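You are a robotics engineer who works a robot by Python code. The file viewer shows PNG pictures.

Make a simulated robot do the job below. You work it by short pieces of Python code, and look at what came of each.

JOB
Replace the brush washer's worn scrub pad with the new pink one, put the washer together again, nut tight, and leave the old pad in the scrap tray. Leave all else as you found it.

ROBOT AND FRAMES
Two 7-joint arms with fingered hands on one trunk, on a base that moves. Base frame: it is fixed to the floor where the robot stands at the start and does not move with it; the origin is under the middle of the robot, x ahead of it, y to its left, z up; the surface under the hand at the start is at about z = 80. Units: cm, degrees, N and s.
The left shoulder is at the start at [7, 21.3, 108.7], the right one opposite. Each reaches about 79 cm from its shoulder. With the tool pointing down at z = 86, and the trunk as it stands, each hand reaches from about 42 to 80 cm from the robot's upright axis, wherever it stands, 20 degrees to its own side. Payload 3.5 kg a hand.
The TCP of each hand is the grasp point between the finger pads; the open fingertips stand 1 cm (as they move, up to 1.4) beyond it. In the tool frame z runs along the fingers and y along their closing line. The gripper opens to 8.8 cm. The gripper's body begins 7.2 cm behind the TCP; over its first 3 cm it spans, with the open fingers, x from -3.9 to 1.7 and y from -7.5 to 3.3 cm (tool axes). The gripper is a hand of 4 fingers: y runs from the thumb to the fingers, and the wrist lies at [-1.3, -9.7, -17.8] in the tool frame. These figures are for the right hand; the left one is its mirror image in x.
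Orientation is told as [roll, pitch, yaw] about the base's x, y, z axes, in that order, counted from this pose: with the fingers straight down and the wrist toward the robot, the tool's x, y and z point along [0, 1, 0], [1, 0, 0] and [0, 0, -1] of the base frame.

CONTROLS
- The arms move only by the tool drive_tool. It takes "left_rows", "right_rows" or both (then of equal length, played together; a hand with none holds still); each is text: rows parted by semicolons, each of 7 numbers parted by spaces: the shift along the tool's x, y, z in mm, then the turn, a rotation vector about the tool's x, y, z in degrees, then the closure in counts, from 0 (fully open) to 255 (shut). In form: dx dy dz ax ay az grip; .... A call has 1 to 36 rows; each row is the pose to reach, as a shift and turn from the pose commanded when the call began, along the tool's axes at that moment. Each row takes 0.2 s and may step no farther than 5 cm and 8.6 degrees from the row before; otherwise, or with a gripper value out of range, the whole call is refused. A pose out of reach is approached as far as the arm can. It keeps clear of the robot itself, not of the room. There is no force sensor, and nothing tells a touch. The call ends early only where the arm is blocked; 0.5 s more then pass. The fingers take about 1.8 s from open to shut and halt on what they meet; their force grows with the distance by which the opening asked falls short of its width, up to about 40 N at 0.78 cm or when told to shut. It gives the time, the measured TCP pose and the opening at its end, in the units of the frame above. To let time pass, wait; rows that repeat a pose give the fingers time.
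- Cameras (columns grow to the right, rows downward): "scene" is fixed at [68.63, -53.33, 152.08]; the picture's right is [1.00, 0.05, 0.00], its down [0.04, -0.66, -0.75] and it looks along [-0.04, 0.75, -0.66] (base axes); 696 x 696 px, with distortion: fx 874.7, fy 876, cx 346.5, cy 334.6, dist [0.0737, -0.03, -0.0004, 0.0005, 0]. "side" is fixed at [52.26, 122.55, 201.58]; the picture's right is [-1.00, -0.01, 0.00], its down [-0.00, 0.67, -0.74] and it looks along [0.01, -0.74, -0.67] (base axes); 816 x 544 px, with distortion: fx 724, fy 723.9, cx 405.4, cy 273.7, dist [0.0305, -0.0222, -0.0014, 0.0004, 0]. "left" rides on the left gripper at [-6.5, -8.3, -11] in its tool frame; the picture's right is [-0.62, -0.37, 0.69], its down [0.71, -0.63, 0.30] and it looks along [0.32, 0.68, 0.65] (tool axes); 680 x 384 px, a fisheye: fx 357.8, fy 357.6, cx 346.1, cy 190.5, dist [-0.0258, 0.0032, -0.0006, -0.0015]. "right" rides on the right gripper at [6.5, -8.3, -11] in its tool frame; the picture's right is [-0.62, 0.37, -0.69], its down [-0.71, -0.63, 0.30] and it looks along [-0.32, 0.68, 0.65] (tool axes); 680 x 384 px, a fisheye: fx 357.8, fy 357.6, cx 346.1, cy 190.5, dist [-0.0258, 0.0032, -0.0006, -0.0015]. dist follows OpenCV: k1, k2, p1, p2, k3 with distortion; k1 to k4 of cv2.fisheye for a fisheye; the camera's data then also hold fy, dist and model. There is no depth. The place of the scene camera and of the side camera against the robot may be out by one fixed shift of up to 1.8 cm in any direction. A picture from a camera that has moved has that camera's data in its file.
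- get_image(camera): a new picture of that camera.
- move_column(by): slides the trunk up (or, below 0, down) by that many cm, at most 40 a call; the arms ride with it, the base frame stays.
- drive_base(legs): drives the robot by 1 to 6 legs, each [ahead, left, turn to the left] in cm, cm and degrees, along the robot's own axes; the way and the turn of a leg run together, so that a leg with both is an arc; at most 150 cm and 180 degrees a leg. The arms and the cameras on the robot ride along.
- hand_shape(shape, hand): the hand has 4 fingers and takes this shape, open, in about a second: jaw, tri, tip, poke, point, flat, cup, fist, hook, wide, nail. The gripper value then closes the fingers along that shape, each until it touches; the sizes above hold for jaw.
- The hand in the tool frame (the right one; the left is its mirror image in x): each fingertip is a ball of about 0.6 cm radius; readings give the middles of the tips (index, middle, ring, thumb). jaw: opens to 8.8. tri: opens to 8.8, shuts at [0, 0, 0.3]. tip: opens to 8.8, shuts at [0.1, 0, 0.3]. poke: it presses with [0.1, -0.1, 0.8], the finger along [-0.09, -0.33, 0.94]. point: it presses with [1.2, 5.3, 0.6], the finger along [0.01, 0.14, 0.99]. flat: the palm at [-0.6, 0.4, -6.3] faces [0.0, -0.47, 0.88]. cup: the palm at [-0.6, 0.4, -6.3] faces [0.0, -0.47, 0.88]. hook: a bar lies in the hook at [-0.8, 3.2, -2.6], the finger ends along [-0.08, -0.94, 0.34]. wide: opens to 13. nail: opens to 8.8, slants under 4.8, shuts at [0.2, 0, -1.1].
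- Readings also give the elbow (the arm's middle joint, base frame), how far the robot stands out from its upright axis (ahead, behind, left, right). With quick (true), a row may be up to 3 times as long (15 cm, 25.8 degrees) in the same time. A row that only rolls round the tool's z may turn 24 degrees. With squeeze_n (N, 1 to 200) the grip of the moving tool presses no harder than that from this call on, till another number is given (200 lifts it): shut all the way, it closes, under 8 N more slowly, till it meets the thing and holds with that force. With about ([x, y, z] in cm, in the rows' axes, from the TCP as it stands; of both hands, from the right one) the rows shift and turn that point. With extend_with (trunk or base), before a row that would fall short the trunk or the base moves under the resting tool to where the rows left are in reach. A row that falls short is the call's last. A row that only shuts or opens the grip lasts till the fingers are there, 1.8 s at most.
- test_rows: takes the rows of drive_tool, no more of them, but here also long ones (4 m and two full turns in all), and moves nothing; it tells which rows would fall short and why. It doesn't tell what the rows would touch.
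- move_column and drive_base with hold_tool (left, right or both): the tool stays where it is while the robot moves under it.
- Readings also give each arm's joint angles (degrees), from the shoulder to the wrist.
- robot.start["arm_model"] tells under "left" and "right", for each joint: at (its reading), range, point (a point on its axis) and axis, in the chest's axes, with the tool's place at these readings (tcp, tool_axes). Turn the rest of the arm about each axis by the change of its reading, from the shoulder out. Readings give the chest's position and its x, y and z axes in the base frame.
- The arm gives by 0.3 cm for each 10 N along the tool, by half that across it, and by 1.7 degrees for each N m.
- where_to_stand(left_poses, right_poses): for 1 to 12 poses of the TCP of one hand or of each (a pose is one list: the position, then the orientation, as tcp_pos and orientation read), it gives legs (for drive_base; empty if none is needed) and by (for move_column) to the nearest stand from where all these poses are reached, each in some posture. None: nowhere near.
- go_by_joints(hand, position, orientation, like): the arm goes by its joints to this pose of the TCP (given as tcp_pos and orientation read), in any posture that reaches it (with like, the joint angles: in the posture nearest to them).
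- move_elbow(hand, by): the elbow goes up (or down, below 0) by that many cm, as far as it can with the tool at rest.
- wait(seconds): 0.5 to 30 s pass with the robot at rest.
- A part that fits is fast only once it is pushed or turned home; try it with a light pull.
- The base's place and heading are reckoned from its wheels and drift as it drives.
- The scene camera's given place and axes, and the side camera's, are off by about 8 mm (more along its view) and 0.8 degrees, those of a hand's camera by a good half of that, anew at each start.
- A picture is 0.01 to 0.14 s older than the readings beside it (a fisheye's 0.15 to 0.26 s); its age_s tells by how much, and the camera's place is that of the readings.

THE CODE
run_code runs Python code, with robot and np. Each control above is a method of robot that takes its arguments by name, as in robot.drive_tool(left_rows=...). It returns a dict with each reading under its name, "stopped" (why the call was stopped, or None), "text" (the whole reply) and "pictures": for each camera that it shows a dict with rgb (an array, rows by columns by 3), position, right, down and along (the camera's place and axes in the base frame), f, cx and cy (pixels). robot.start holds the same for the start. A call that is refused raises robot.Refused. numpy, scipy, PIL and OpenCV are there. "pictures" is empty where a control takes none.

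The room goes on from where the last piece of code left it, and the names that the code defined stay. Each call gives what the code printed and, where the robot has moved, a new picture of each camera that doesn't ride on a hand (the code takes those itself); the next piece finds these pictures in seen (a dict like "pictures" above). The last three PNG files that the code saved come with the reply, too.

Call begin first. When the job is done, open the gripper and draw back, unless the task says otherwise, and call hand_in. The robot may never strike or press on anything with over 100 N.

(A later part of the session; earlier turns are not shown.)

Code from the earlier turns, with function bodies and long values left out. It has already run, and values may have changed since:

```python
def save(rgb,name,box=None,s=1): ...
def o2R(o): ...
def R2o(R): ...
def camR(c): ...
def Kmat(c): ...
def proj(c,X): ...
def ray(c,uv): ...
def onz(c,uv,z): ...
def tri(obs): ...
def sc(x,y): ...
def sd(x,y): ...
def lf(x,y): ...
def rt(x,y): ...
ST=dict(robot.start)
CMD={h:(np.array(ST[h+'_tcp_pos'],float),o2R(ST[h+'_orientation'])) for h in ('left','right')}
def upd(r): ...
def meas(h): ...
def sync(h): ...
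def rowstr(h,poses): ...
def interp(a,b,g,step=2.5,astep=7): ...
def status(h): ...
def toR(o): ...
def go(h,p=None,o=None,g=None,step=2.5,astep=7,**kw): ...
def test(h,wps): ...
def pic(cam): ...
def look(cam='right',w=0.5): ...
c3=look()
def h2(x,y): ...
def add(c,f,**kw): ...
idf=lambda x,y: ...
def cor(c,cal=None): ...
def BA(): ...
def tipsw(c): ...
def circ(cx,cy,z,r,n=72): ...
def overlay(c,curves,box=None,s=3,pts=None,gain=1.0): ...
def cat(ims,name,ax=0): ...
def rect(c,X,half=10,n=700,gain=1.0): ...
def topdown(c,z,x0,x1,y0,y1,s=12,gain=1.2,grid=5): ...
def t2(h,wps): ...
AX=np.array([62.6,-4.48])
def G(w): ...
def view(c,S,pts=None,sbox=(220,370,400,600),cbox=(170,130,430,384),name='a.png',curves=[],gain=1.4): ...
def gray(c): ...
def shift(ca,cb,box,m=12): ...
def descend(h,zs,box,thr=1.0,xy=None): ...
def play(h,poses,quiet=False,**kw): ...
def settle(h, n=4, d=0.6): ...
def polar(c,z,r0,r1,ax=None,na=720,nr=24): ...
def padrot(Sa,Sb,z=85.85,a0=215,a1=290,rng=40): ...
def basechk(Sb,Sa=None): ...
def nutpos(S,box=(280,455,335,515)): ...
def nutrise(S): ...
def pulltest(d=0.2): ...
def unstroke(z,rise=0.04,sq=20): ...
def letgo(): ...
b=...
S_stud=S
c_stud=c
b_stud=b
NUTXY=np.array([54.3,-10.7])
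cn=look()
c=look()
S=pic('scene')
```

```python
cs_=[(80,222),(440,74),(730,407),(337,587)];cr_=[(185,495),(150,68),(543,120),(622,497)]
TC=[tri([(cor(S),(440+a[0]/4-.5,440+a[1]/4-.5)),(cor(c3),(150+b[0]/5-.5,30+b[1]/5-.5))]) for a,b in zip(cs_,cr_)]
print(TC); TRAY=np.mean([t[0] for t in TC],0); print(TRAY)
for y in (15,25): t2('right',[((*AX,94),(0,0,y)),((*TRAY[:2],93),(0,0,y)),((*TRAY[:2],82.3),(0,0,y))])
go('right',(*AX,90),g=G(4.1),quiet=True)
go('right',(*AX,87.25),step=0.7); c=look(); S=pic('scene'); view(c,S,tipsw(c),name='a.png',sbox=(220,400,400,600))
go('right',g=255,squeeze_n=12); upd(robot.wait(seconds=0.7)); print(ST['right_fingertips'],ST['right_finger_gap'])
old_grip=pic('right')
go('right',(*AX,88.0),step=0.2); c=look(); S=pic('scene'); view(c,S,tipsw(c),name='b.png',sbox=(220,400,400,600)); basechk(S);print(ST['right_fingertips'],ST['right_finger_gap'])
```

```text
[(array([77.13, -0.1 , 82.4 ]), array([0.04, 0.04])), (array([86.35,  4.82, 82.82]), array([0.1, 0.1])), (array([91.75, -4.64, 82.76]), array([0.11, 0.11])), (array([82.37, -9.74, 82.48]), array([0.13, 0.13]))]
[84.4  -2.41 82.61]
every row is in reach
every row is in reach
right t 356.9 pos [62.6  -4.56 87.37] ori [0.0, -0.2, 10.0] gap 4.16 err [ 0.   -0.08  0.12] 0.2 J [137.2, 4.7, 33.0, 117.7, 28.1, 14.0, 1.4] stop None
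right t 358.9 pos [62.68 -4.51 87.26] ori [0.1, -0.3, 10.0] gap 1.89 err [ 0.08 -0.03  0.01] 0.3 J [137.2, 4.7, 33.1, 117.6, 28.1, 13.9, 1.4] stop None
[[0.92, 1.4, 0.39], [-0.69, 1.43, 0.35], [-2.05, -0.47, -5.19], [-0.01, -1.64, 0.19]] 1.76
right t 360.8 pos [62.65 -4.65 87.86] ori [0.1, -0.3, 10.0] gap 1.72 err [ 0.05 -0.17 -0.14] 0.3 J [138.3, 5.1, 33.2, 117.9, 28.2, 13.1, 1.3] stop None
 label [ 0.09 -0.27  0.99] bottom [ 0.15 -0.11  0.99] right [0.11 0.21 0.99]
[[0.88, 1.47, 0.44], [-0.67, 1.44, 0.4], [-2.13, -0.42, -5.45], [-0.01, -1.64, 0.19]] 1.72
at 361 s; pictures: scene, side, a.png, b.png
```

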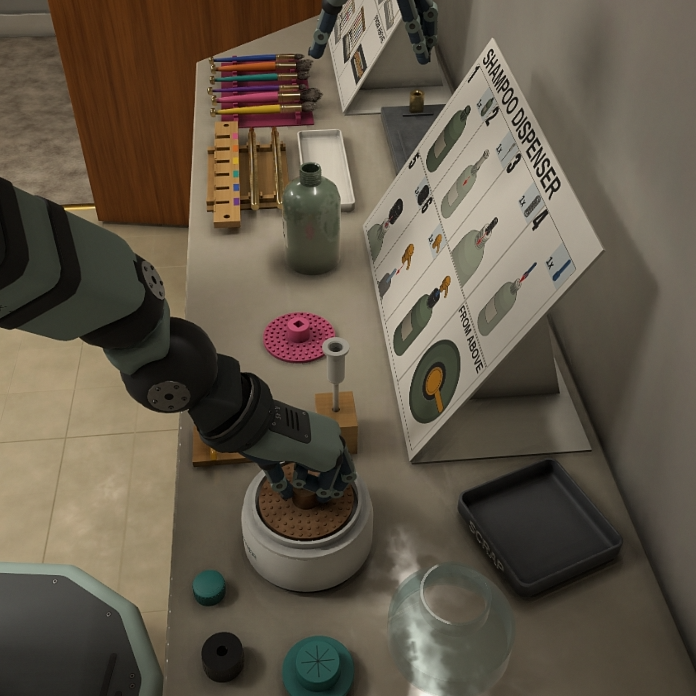

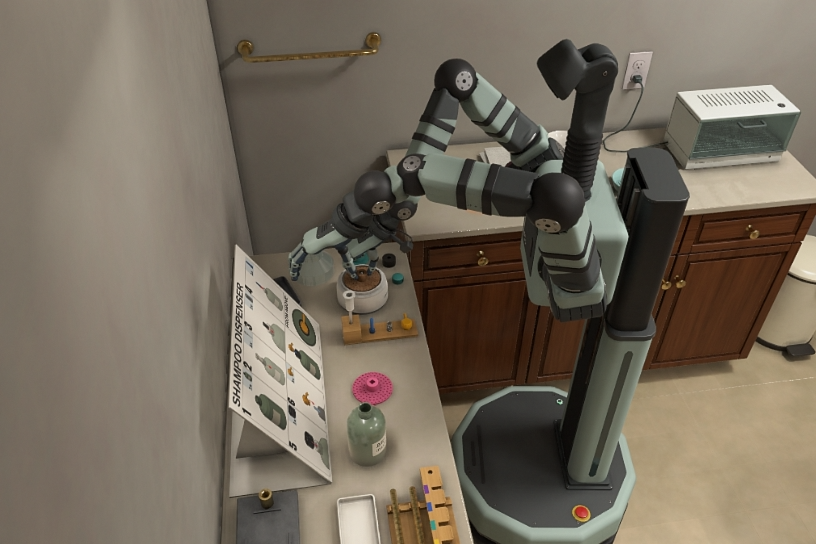

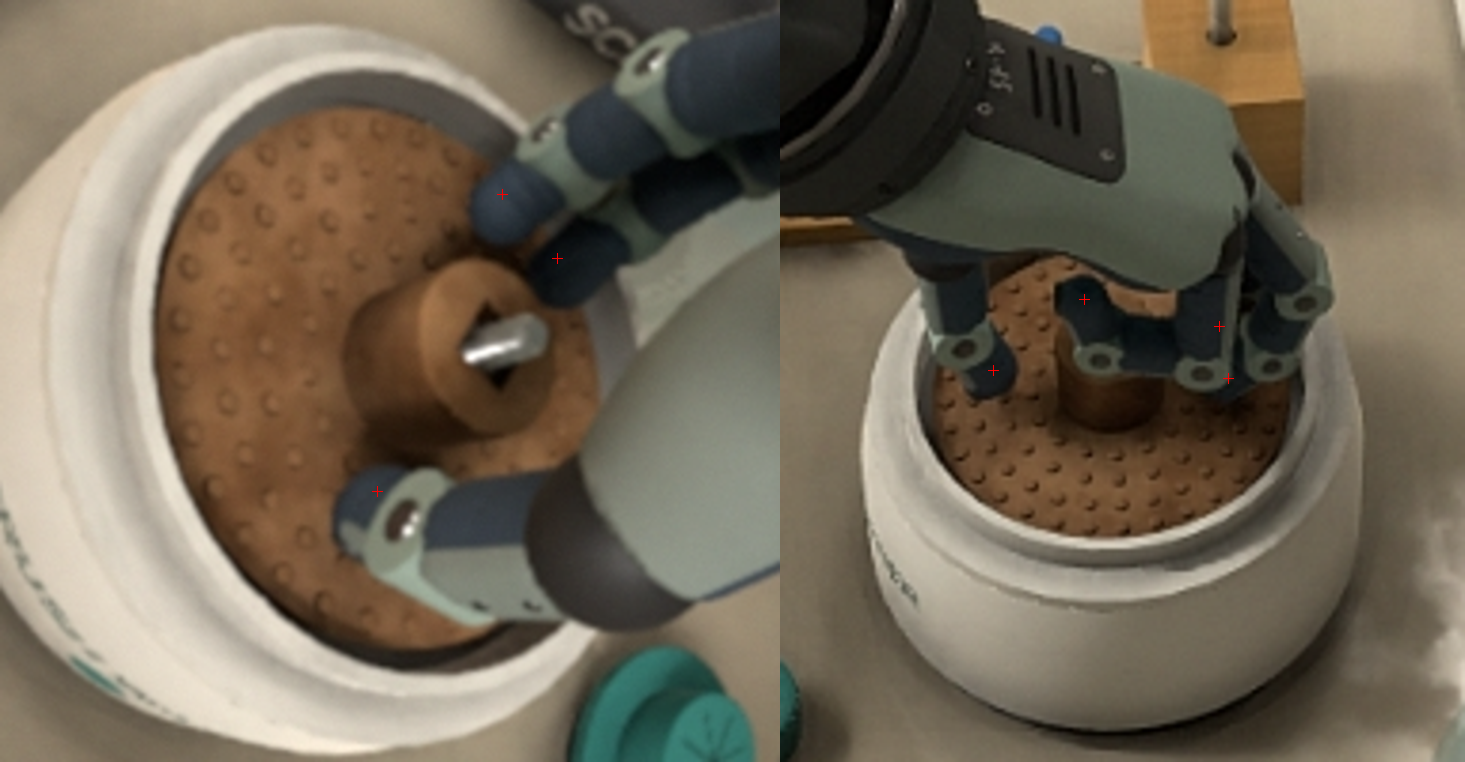

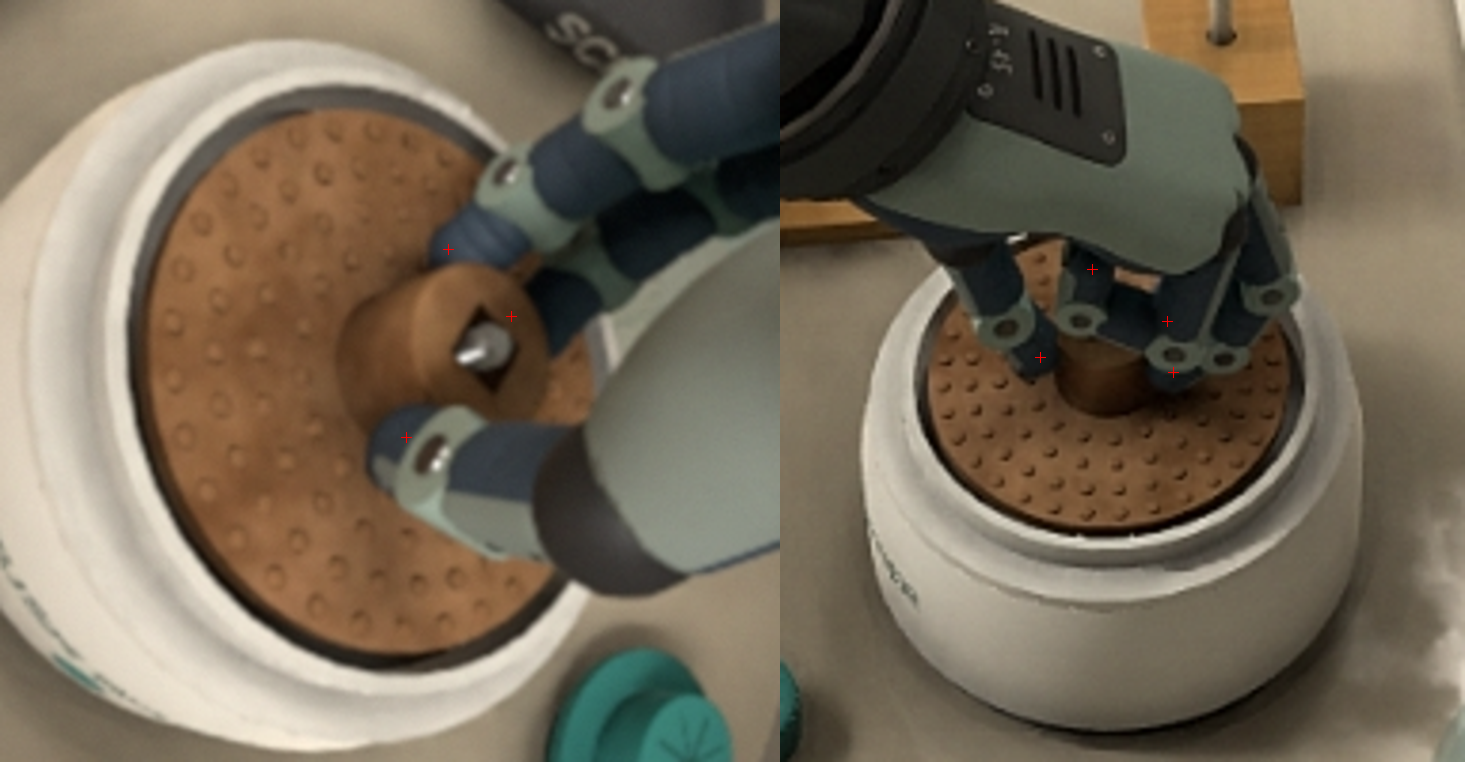

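```python
ims=[]
for z in (88.7,89.5,90.3,91.2,93):
    go('right',(*AX,z),step=0.25 if z<92 else 0.6); c=look(); S=pic('scene'); basechk(S); ims.append(overlay(c,[],(200,150,400,360),1.6,None,1.4))
    if meas('right')[0][2]<z-0.35: print('held back'); break
cat(ims,'a.png'); view(c,S,None,name='b.png',sbox=(220,400,400,600))
```

```text
right t 362.2 pos [62.59 -4.58 88.5 ] ori [0.1, -0.3, 10.0] gap 1.71 err [-0.01 -0.1  -0.2 ] 0.3 J [139.3, 5.2, 33.6, 118.1, 28.5, 12.1, 1.5] stop None
 label [ 0.09 -0.27  0.99] bottom [ 0.14 -0.11  0.99] right [0.12 0.21 0.99]
right t 363.9 pos [62.6  -4.6  89.56] ori [0.1, -0.2, 10.0] gap 1.69 err [ 0.   -0.12  0.06] 0.2 J [140.7, 5.6, 34.0, 118.0, 28.6, 10.5, 1.3] stop None
 label [ 0.1  -0.3   0.99] bottom [ 0.12 -0.11  0.99] right [0.1  0.2  0.99]
right t 365.6 pos [62.57 -4.69 90.3 ] ori [0.1, -0.2, 10.0] gap 1.69 err [-0.03 -0.21  0.  ] 0.2 J [141.9, 6.0, 34.2, 118.0, 28.8, 9.2, 1.2] stop None
 label [ 0.1  -0.31  0.99] bottom [ 0.14 -0.11  0.99] right [0.13 0.19 0.98]
right t 367.3 pos [62.48 -4.49 91.05] ori [0.1, -0.3, 10.0] gap 1.77 err [-0.12 -0.01 -0.15] 0.3 J [143.2, 6.3, 34.6, 118.1, 29.0, 7.9, 1.2] stop None
 label [ 0.09 -0.3   0.99] bottom [ 0.15 -0.11  0.99] right [0.13 0.16 0.98]
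right t 368.9 pos [62.59 -4.55 93.13] ori [0.1, -0.3, 10.0] gap 1.78 err [-0.01 -0.07  0.13] 0.3 J [145.8, 7.1, 35.2, 117.9, 29.4, 4.9, 0.8] stop None
 label [ 0.1  -0.29  0.99] bottom [ 0.12 -0.11  0.99] right [0.1  0.14 0.99]
at 369 s; pictures: scene, side, a.png, b.png
```

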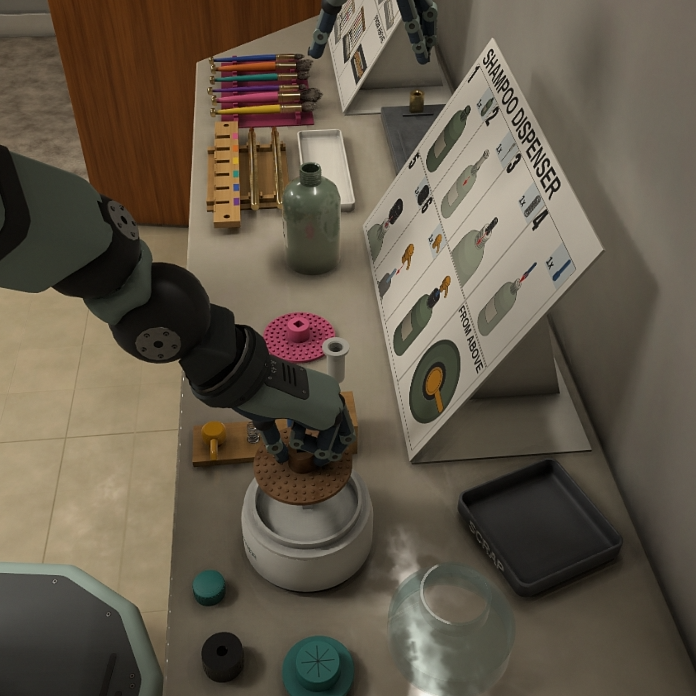

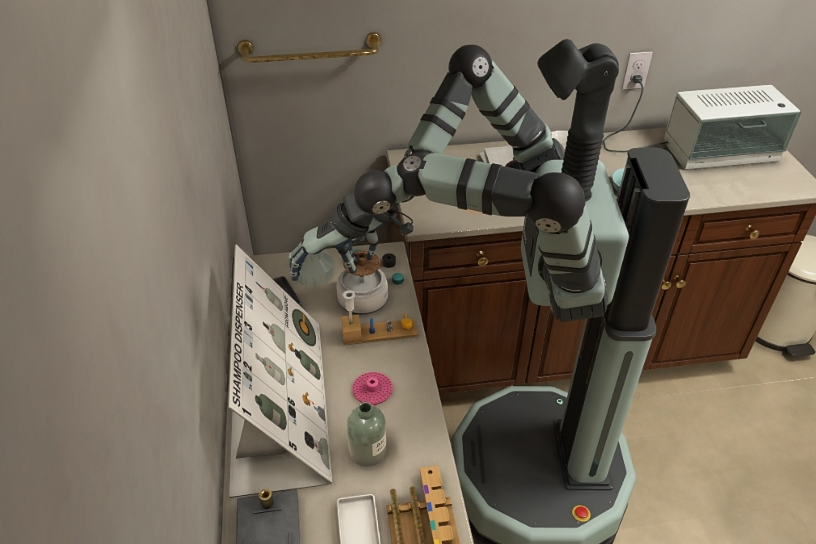

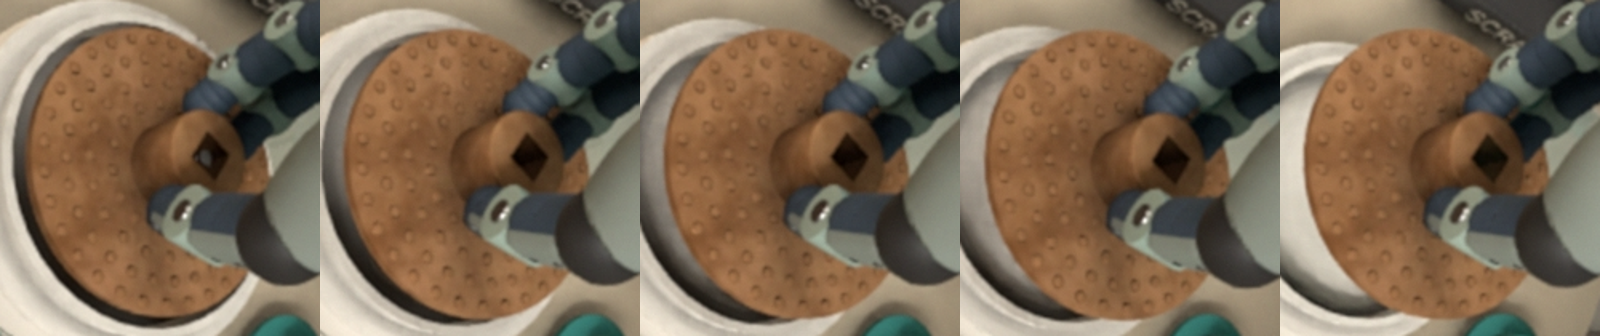

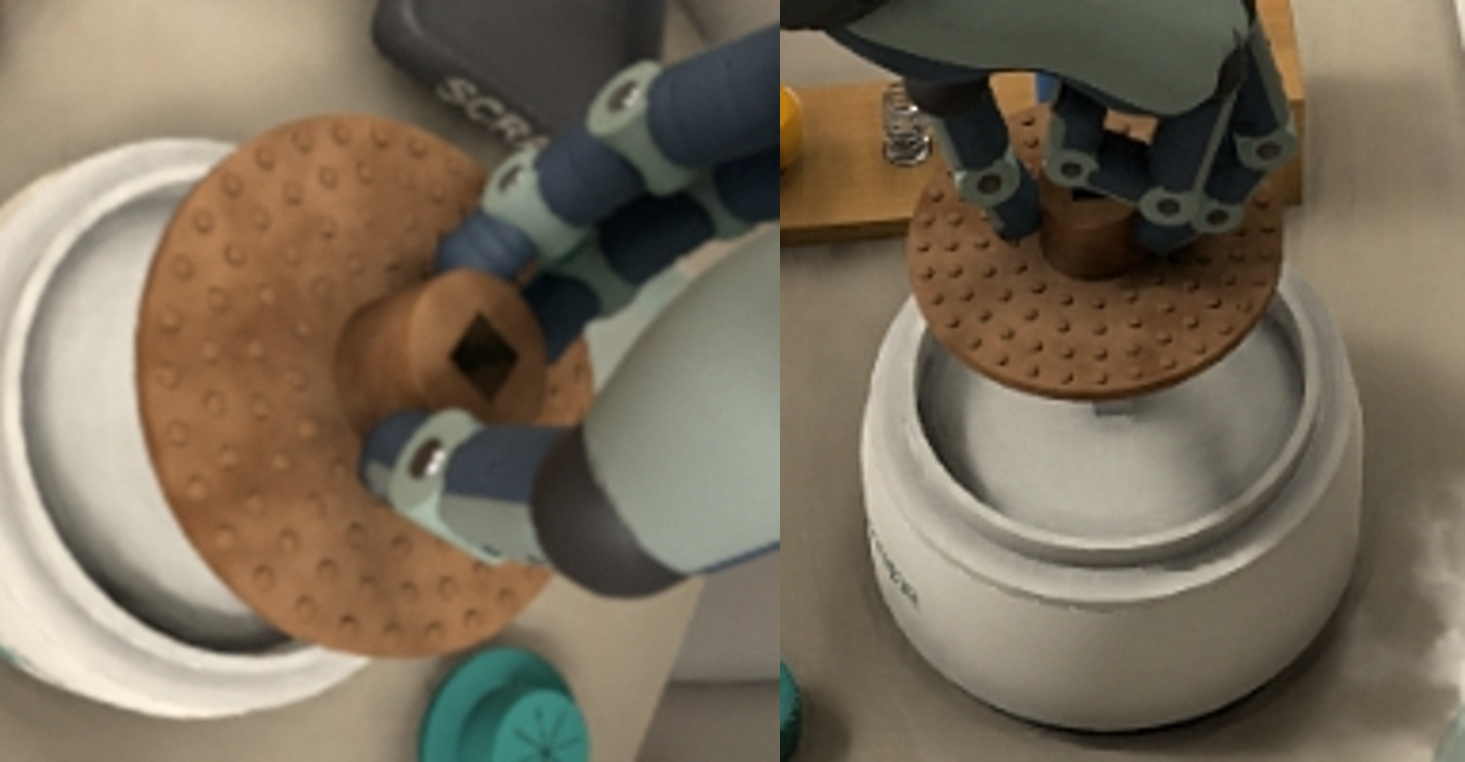

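```python
old_air=c
go('right',(73,-4,93),(0,0,22),step=1.5,quiet=True)
go('right',(*TRAY[:2],91),step=1.5)
go('right',(*TRAY[:2],85.5),step=1.0); c=look(); S=pic('scene'); Dd=pic('side')
view(c,S,None,name='a.png',sbox=(430,400,650,620),cbox=(130,100,430,384))
```

```text
right t 373.3 pos [84.29 -2.43 91.1 ] ori [0.2, -0.3, 21.9] gap 1.77 err [-0.11 -0.02  0.1 ] 0.4 J [110.9, -5.2, 24.9, 42.7, 14.2, -31.0, -26.5] stop None
right t 375.7 pos [84.64 -2.65 85.72] ori [0.1, -0.4, 21.9] gap 1.69 err [ 0.24 -0.24  0.22] 0.4 J [104.0, -5.6, 23.7, 40.0, 12.2, -27.0, -26.7] stop None
at 376 s; pictures: scene, side, a.png
```

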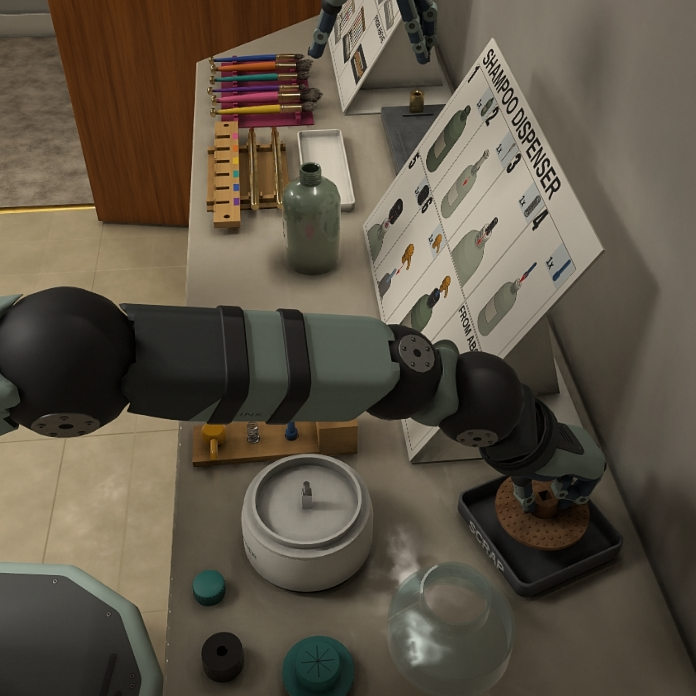

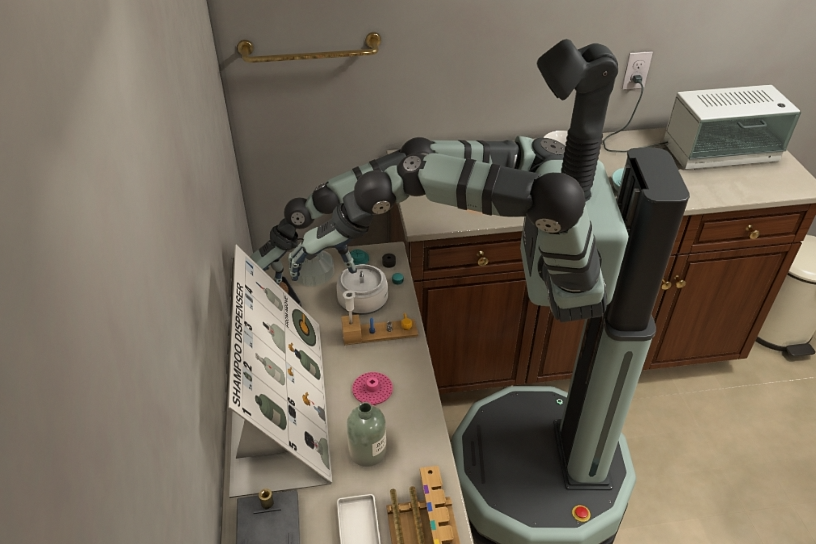

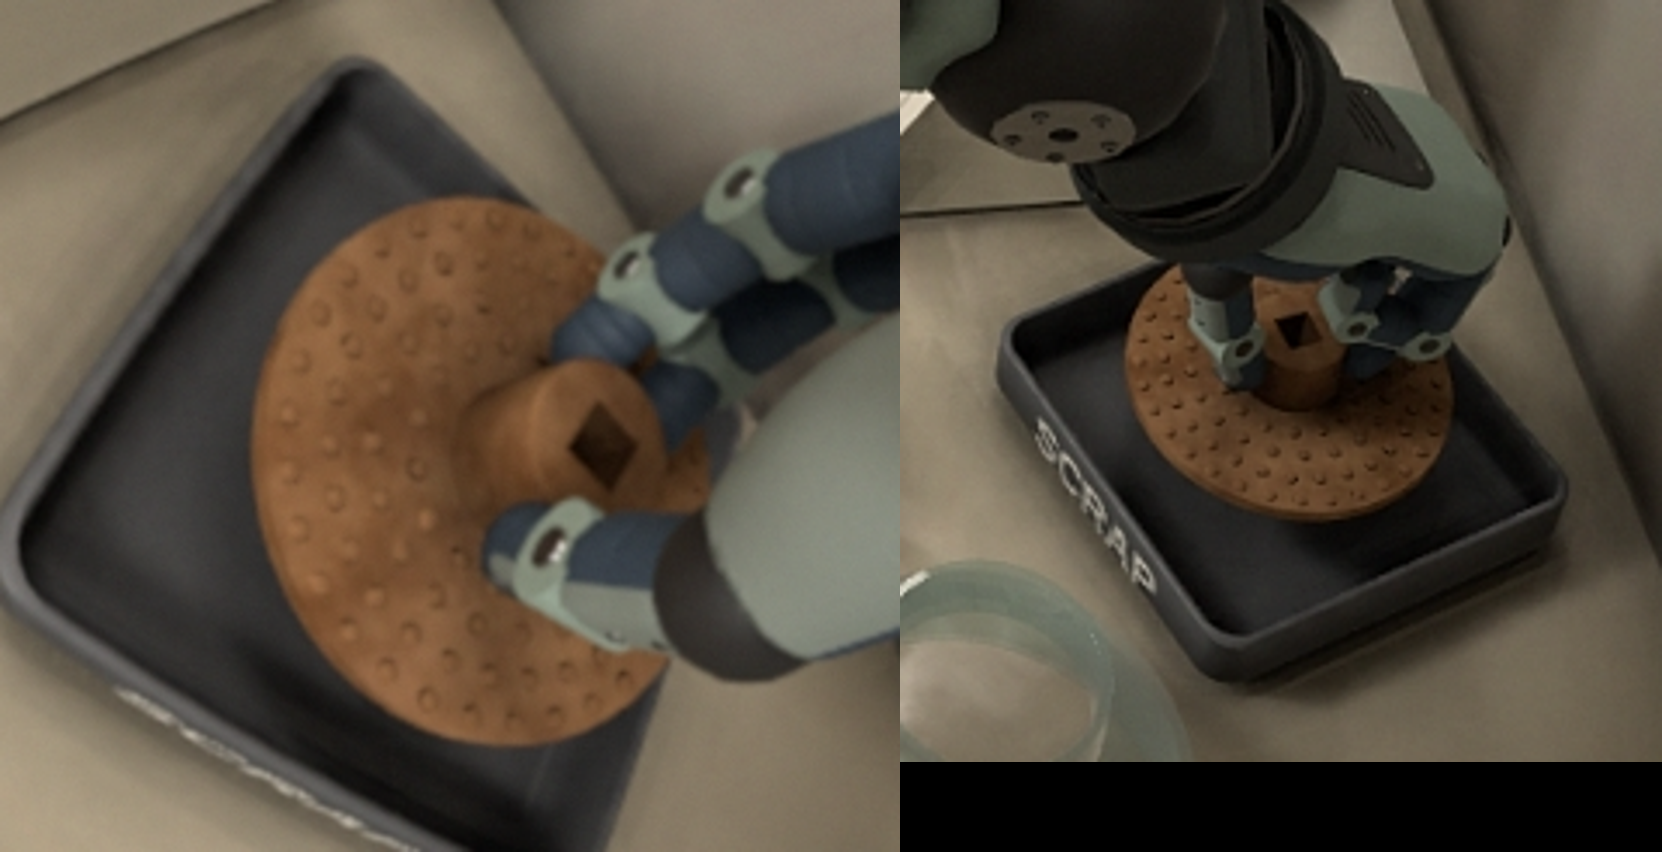

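```python
go('right',(84.2,-2.3,83.0),step=0.6); c=look(); S=pic('scene'); view(c,S,None,name='a.png',sbox=(430,400,650,620),cbox=(130,100,430,384))
c=descend('right',[82.7,82.45,82.25,82.05,81.85],(235,190,275,320),thr=1.2)
S=pic('scene'); view(c,S,None,name='b.png',sbox=(430,400,650,620),cbox=(130,100,430,384))
```

```text
right t 377.5 pos [84.38 -2.26 82.98] ori [0.1, -0.3, 21.9] gap 1.69 err [ 0.18  0.04 -0.02] 0.3 J [101.2, -6.1, 23.3, 39.4, 11.5, -24.8, -26.6] stop None
z 82.70 err [0.11 0.05 0.03] ori [0.1, -0.3, 21.9] shift [ 0.05 -0.53  0.97] tipz [0.31, 0.31, -5.45, 0.29] gap 1.69
z 82.45 err [ 0.07 -0.09 -0.06] ori [0.1, -0.3, 21.9] shift [ 0.37 -0.39  0.96] tipz [0.31, 0.31, -5.45, 0.29] gap 1.68
z 82.25 err [ 0.14 -0.06  0.22] ori [0.1, -0.4, 21.9] shift [ 0.82 -0.48  0.94] tipz [0.31, 0.31, -5.45, 0.3] gap 1.71
z 82.05 err [ 0.18 -0.03  0.38] ori [0.1, -0.4, 21.9] shift [ 0.79 -0.37  0.95] tipz [0.31, 0.31, -5.45, 0.3] gap 1.74
contact
at 382 s; pictures: scene, side, a.png, b.png
```

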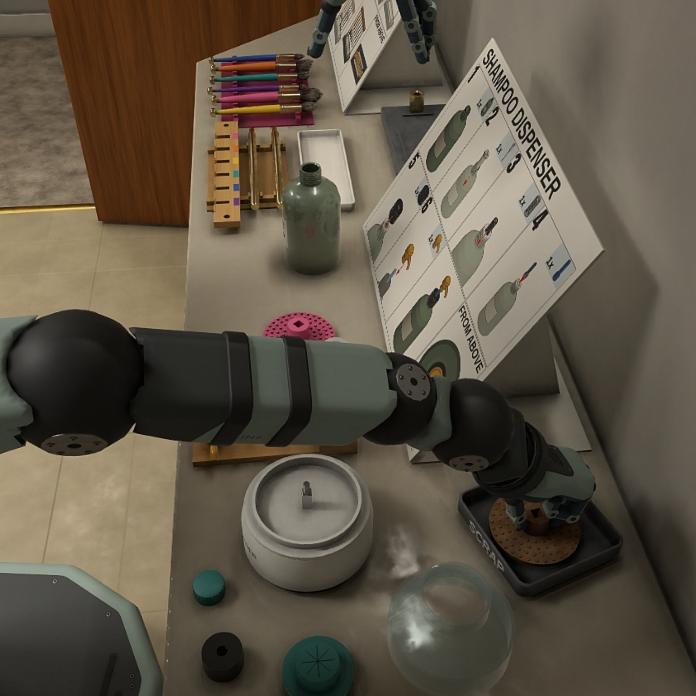

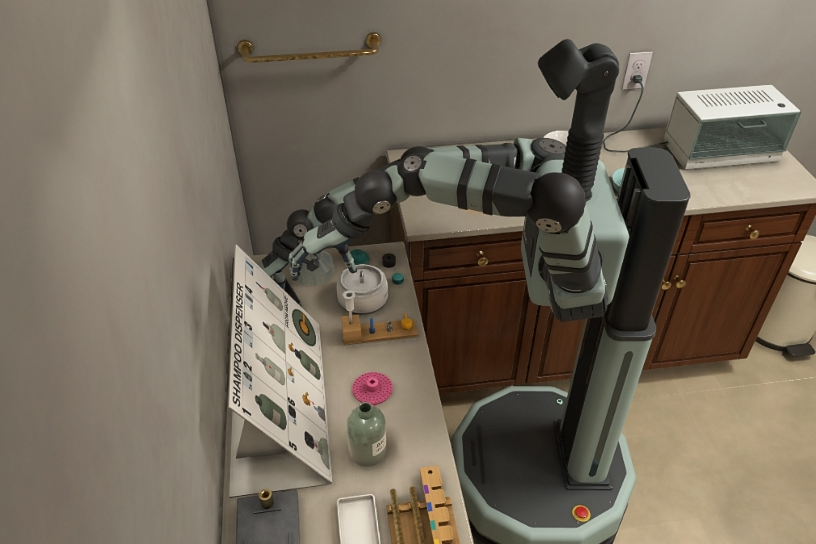

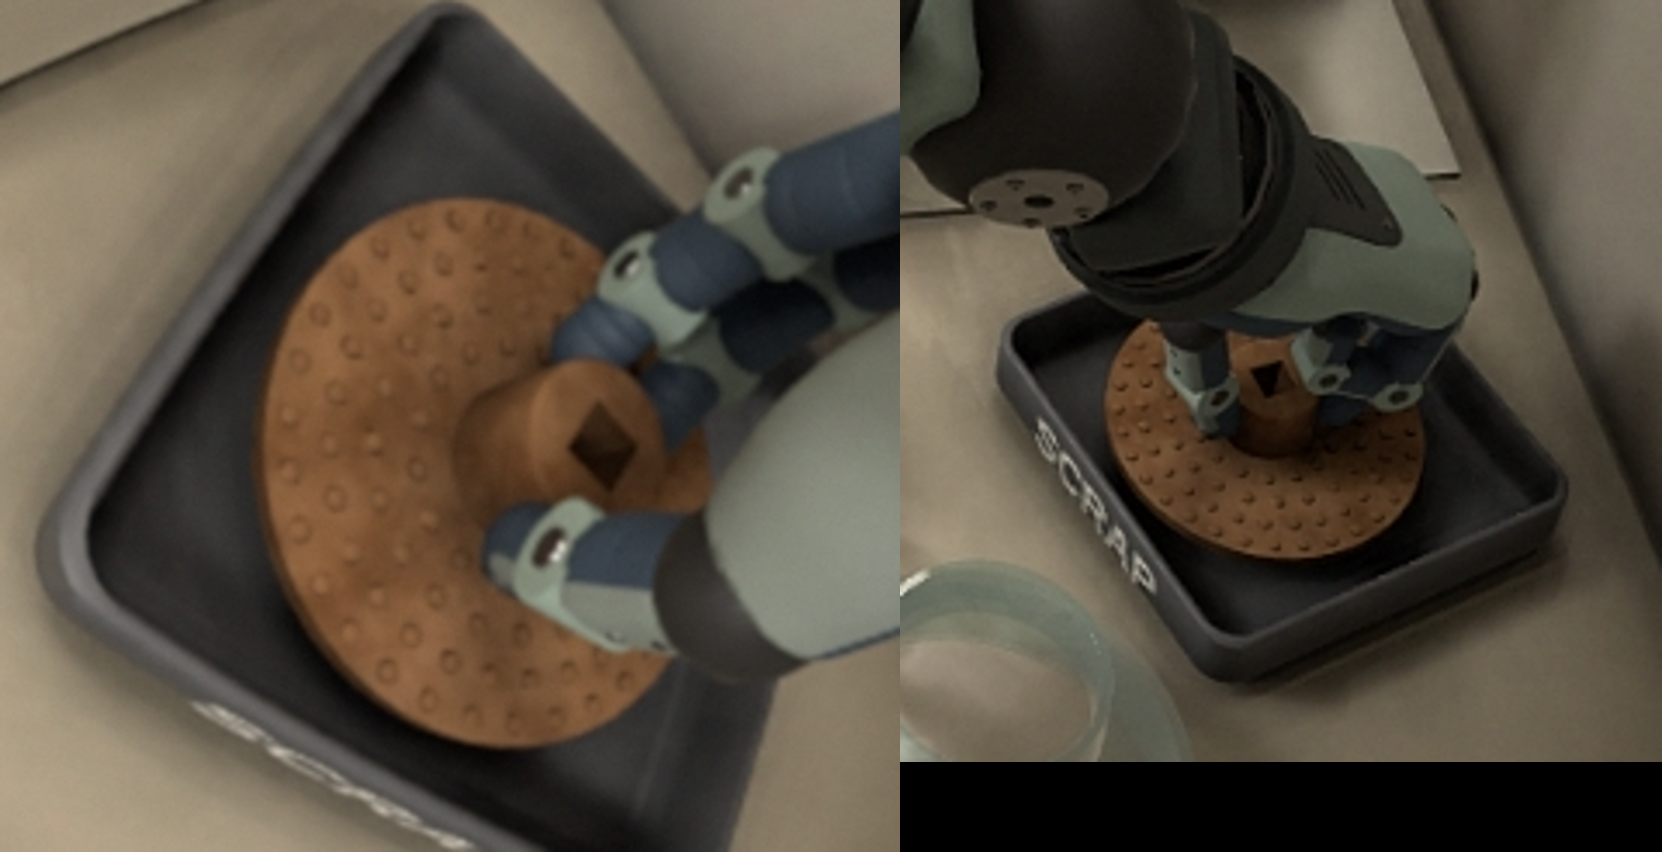

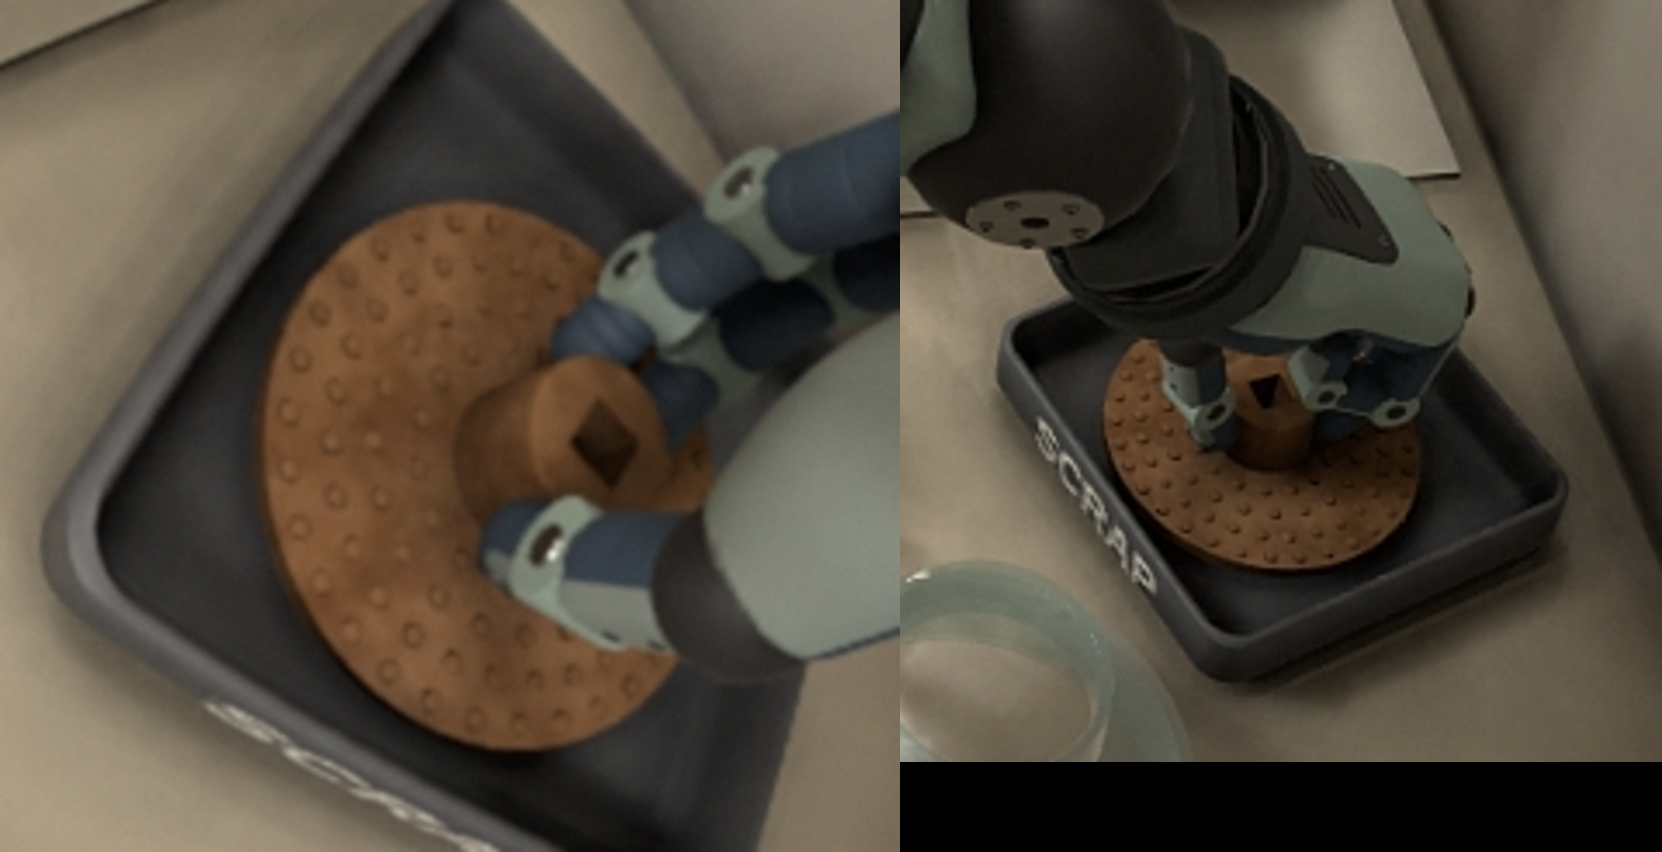

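```python
go('right',(84.2,-2.3,82.35),quiet=True)
go('right',g=G(4.0),quiet=True); upd(robot.wait(seconds=0.5))
go('right',(84.2,-2.3,86),step=1,quiet=True)
go('right',(82,-3,93),step=2,quiet=True)
go('right',(*AX,94),(0,0,10),quiet=True); go('right',(*AX,90.5),step=1); s1=look()
go('right',(*AX,90.5),(0,0,100)); s2=look()
go('right',(*AX,90.5),(0,0,55)); s3=look()
go('right',(*AX,96),(0,0,20)); s4=look(); S=pic('scene'); S_bare=S
def sq(cx,cy,z,a,ang,n=8):
    c_,s_=np.cos(np.radians(ang)),np.sin(np.radians(ang)); k=np.array([[1,1],[-1,1],[-1,-1],[1,-1],[1,1]])*a/2
    pts=np.vstack([np.linspace(k[i],k[i+1],n,endpoint=False) for i in range(4)])@np.array([[c_,s_],[-s_,c_]])
    return np.c_[pts+[cx,cy],np.full(len(pts),z)]
cv=[sq(*AX,85.5,0.8,9),sq(*AX,87.6,0.8,9),circ(*AX,88.5,0.25,16)]
cat([overlay(rect(c,(*AX,87),2.5,500,1.3),cv,s=1) for c in (s1,s3,s2)],'a.png')
cat([overlay(rect(c,(*AX,87),2.5,500,1.3),[],s=1) for c in (s1,s3,s2)],'b.png')
cat([overlay(S,cv,(280,470,335,525),10,None,1.3),overlay(S,[],(230,440,390,600),3.5,None,1.3)],'c.png')
```

```text
right t 391.6 pos [62.61 -4.41 90.64] ori [0.1, 0.0, 10.2] gap 4.06 err [0.01 0.07 0.14] 0.2 J [141.8, 6.3, 34.9, 117.7, 29.4, 8.6, 0.8] stop None
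right t 395.1 pos [62.6  -4.58 90.51] ori [0.0, -0.1, 99.8] gap 4.06 err [ 0.   -0.1   0.01] 0.2 J [128.9, 15.7, 24.1, 90.0, -12.6, -45.8, -86.0] stop None
right t 397.6 pos [62.67 -4.57 90.58] ori [-0.2, -0.4, 55.1] gap 4.06 err [ 0.07 -0.09  0.08] 0.5 J [137.4, 19.7, 27.7, 110.4, 3.5, -9.1, -54.3] stop None
right t 399.7 pos [62.58 -4.45 95.92] ori [0.1, -0.3, 19.7] gap 4.06 err [-0.02  0.03 -0.08] 0.4 J [149.0, 12.4, 35.0, 116.9, 24.8, -0.8, -12.0] stop None
at 400 s; pictures: scene, side, a.png, b.png, c.png
```

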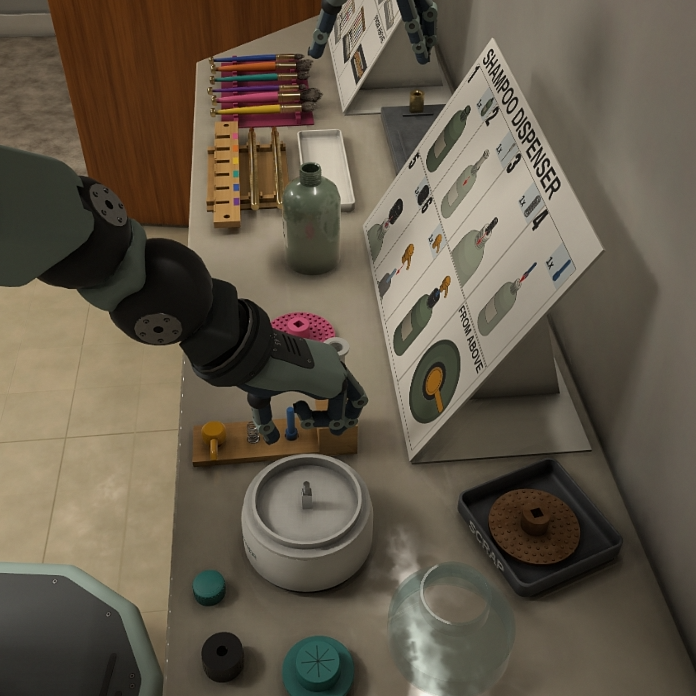

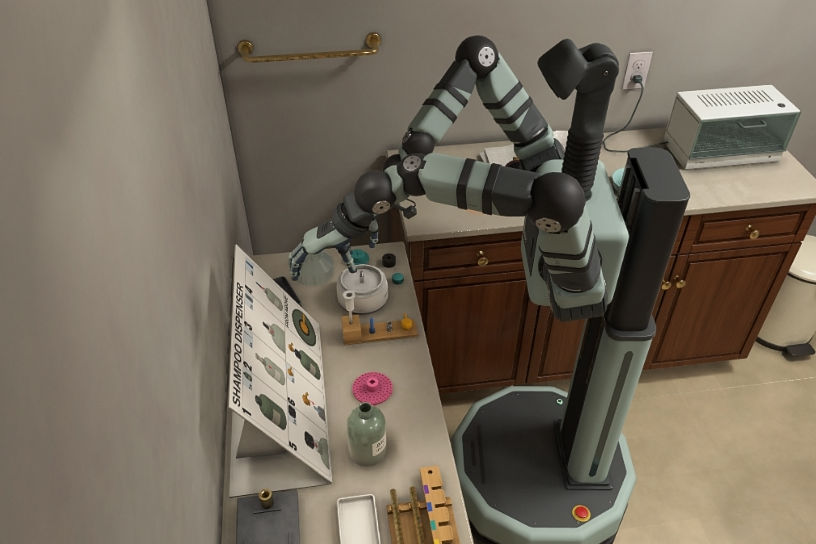

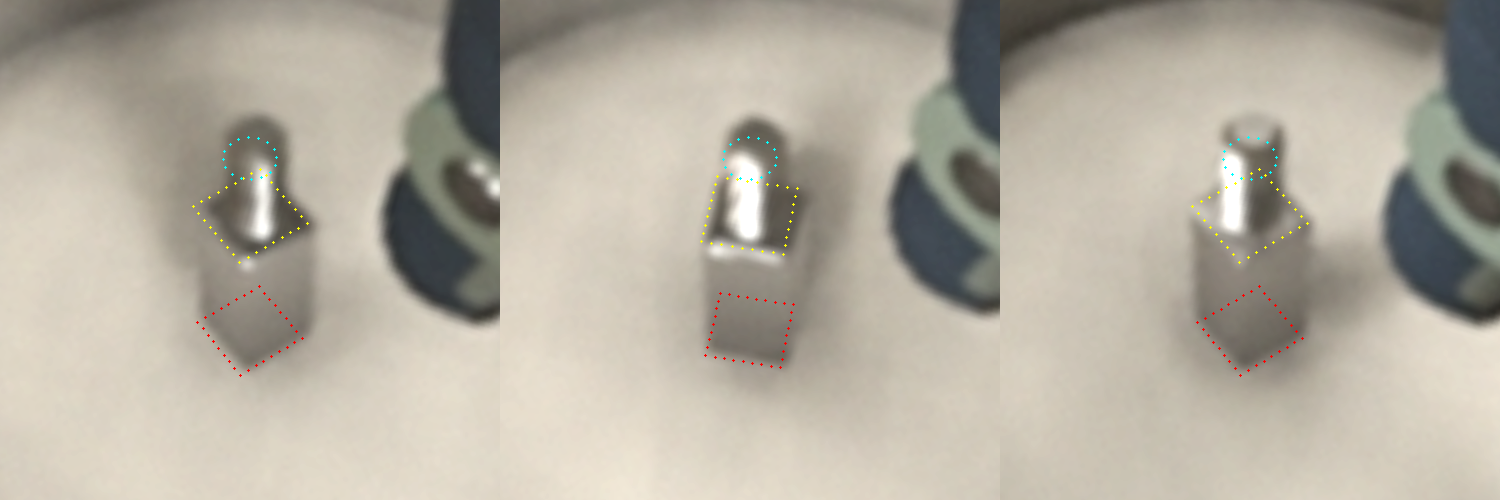

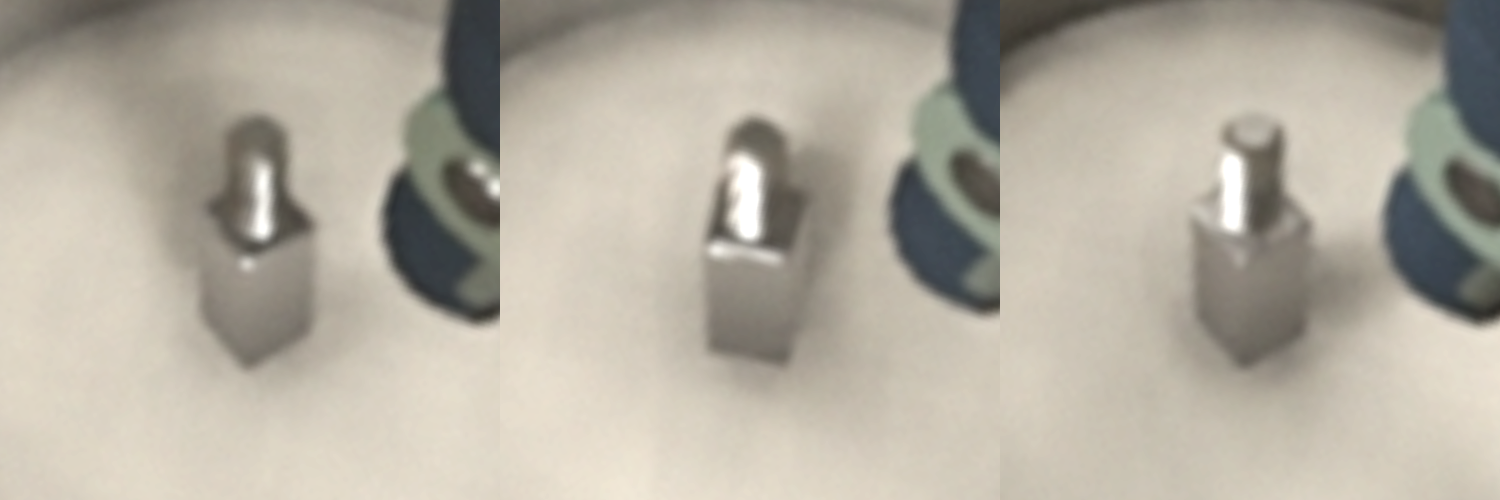

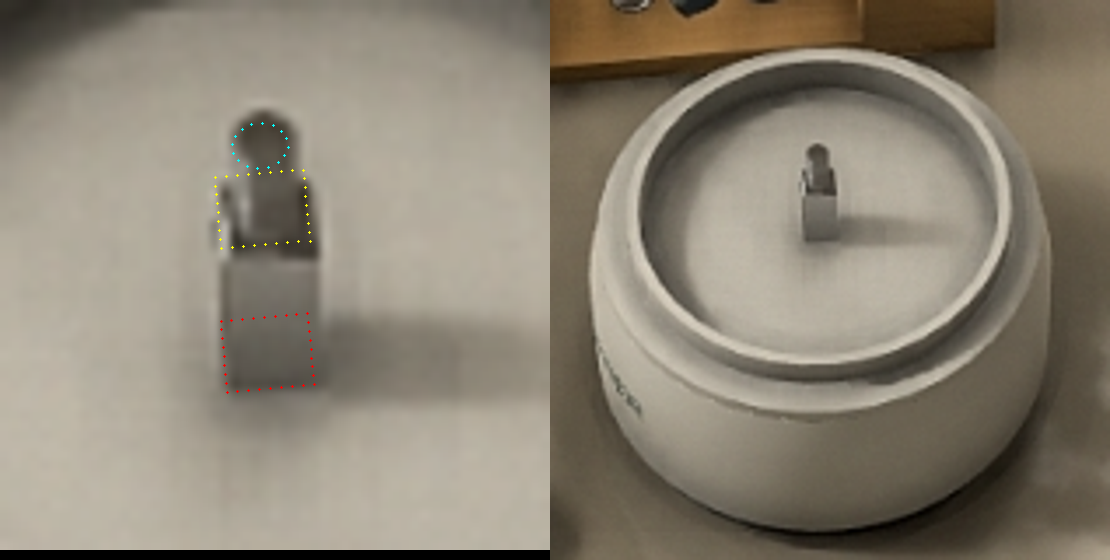

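```python
sync('left'); print(CMD['left'][0], ST['left_elbow'])
t2('left',[((60,45,116),(0,0,20))])
t2('left',[((55,50,112),(0,0,30))])
go('left',(57,48,114),(0,0,30))
PK=np.array([59.2,23.6])
for y in (44,60): t2('right',[((*AX,100),(0,0,y)),((55,10,100),(0,0,y)),((*PK,98),(0,0,y)),((*PK,82),(0,0,y))])
```

```text
[ 66.69  24.89 115.4 ] [28.94, 31.81, 135.69]
every row is in reach
left hand would fall short: row 1 (row 1: joint 1, 5 at its end (1 is at the shoulder); short by 7.5 cm and 8.0 degrees; another posture of the arm reaches the last pose; with extend_with the robot looks for a place from which the rows are in reach)
left t 403.3 pos [ 58.81  43.88 114.4 ] ori [0.2, -0.1, 25.0] gap 8.74 err [ 1.81 -4.12  0.4 ] 5.0 J [170.3, 49.6, 38.0, 91.9, 83.4, -14.5, -40.0] stop None
FELL SHORT? t: 403.3
left_tcp_pos: [58.81, 43.88, 114.4]
left_orientation: [0.2, -0.1, 25.0]
left_finger_gap: 8.74
left_shape: jaw
left_fingertips: [[-0.59, 4.86, 0.23], [0.98, 5.07, 0.28], [2.27, 4.97, 0.01], [-0.06, -5.02, 0.08]]
left_joint angles: [170.3, 49.6, 38.0, 91.9, 83.4, -14.5, -40.0]
left_elbow: [25
every row is in reach
every row is in reach
at 403 s; pictures: scene, side
```

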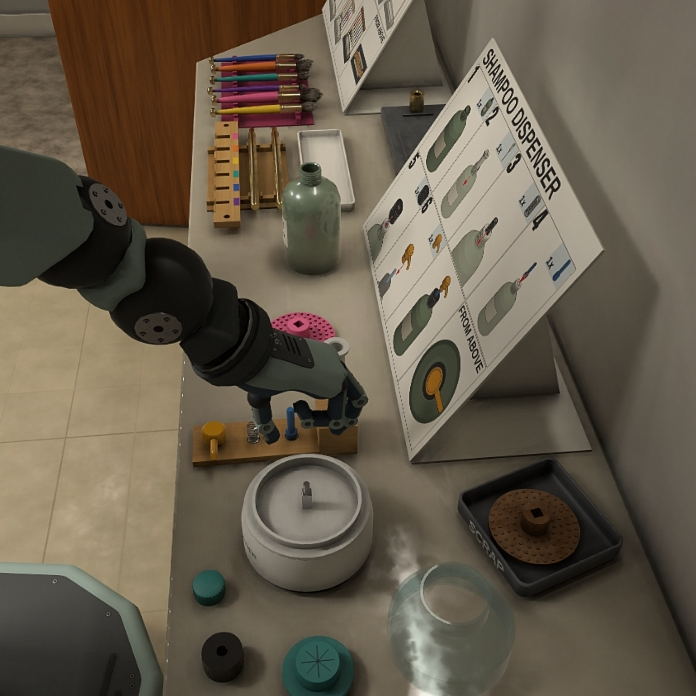

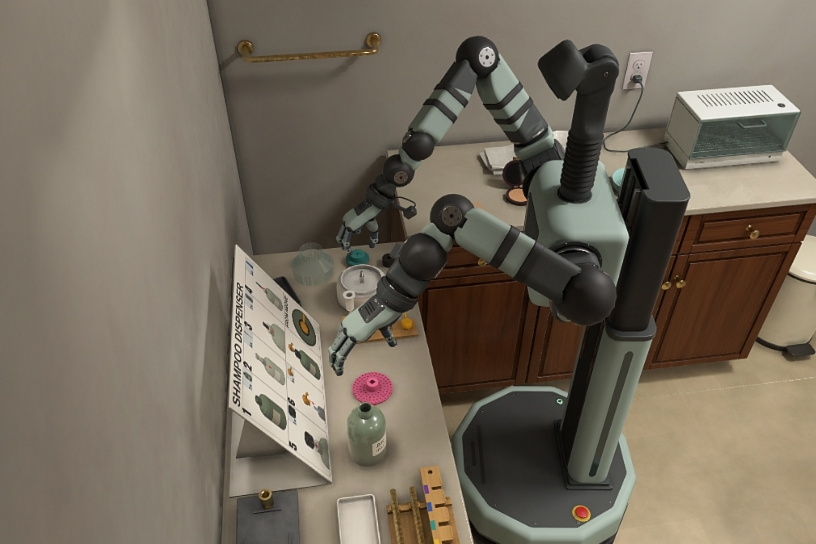

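```python
go('right',(*AX,99),(0,0,44),quiet=True)
go('right',(56,10,99),quiet=True)
go('right',(*PK,97),quiet=True)
go('right',(*PK,87),(0,0,75),step=2); p1=look()
go('right',(*PK,87),(0,0,44)); p2=look(); S=pic('scene')
cat([topdown(x,82.6,PK[0]-2.5,PK[0]+2.5,PK[1]-2.5,PK[1]+2.5,100,1.0,1) for x in(p1,p2,S_bare)],'a.png')
view(p2,S,None,name='b.png',sbox=(200,230,400,430),curves=[circ(*PK,80.55,4.3),circ(*PK,82.5,1.25)],gain=1.1)
```

```text
right t 411.1 pos [59.14 23.42 86.95] ori [-0.2, 0.0, 75.2] gap 4.06 err [-0.06 -0.18 -0.05] 0.3 J [111.6, -13.2, 60.0, 74.0, 23.9, -15.1, -61.3] stop None
right t 412.9 pos [59.1  23.58 87.05] ori [0.1, 0.1, 43.8] gap 4.06 err [-0.1  -0.02  0.05] 0.2 J [114.3, -18.0, 64.6, 78.3, 41.1, 2.5, -30.4] stop None
at 413 s; pictures: scene, side, a.png, b.png
```

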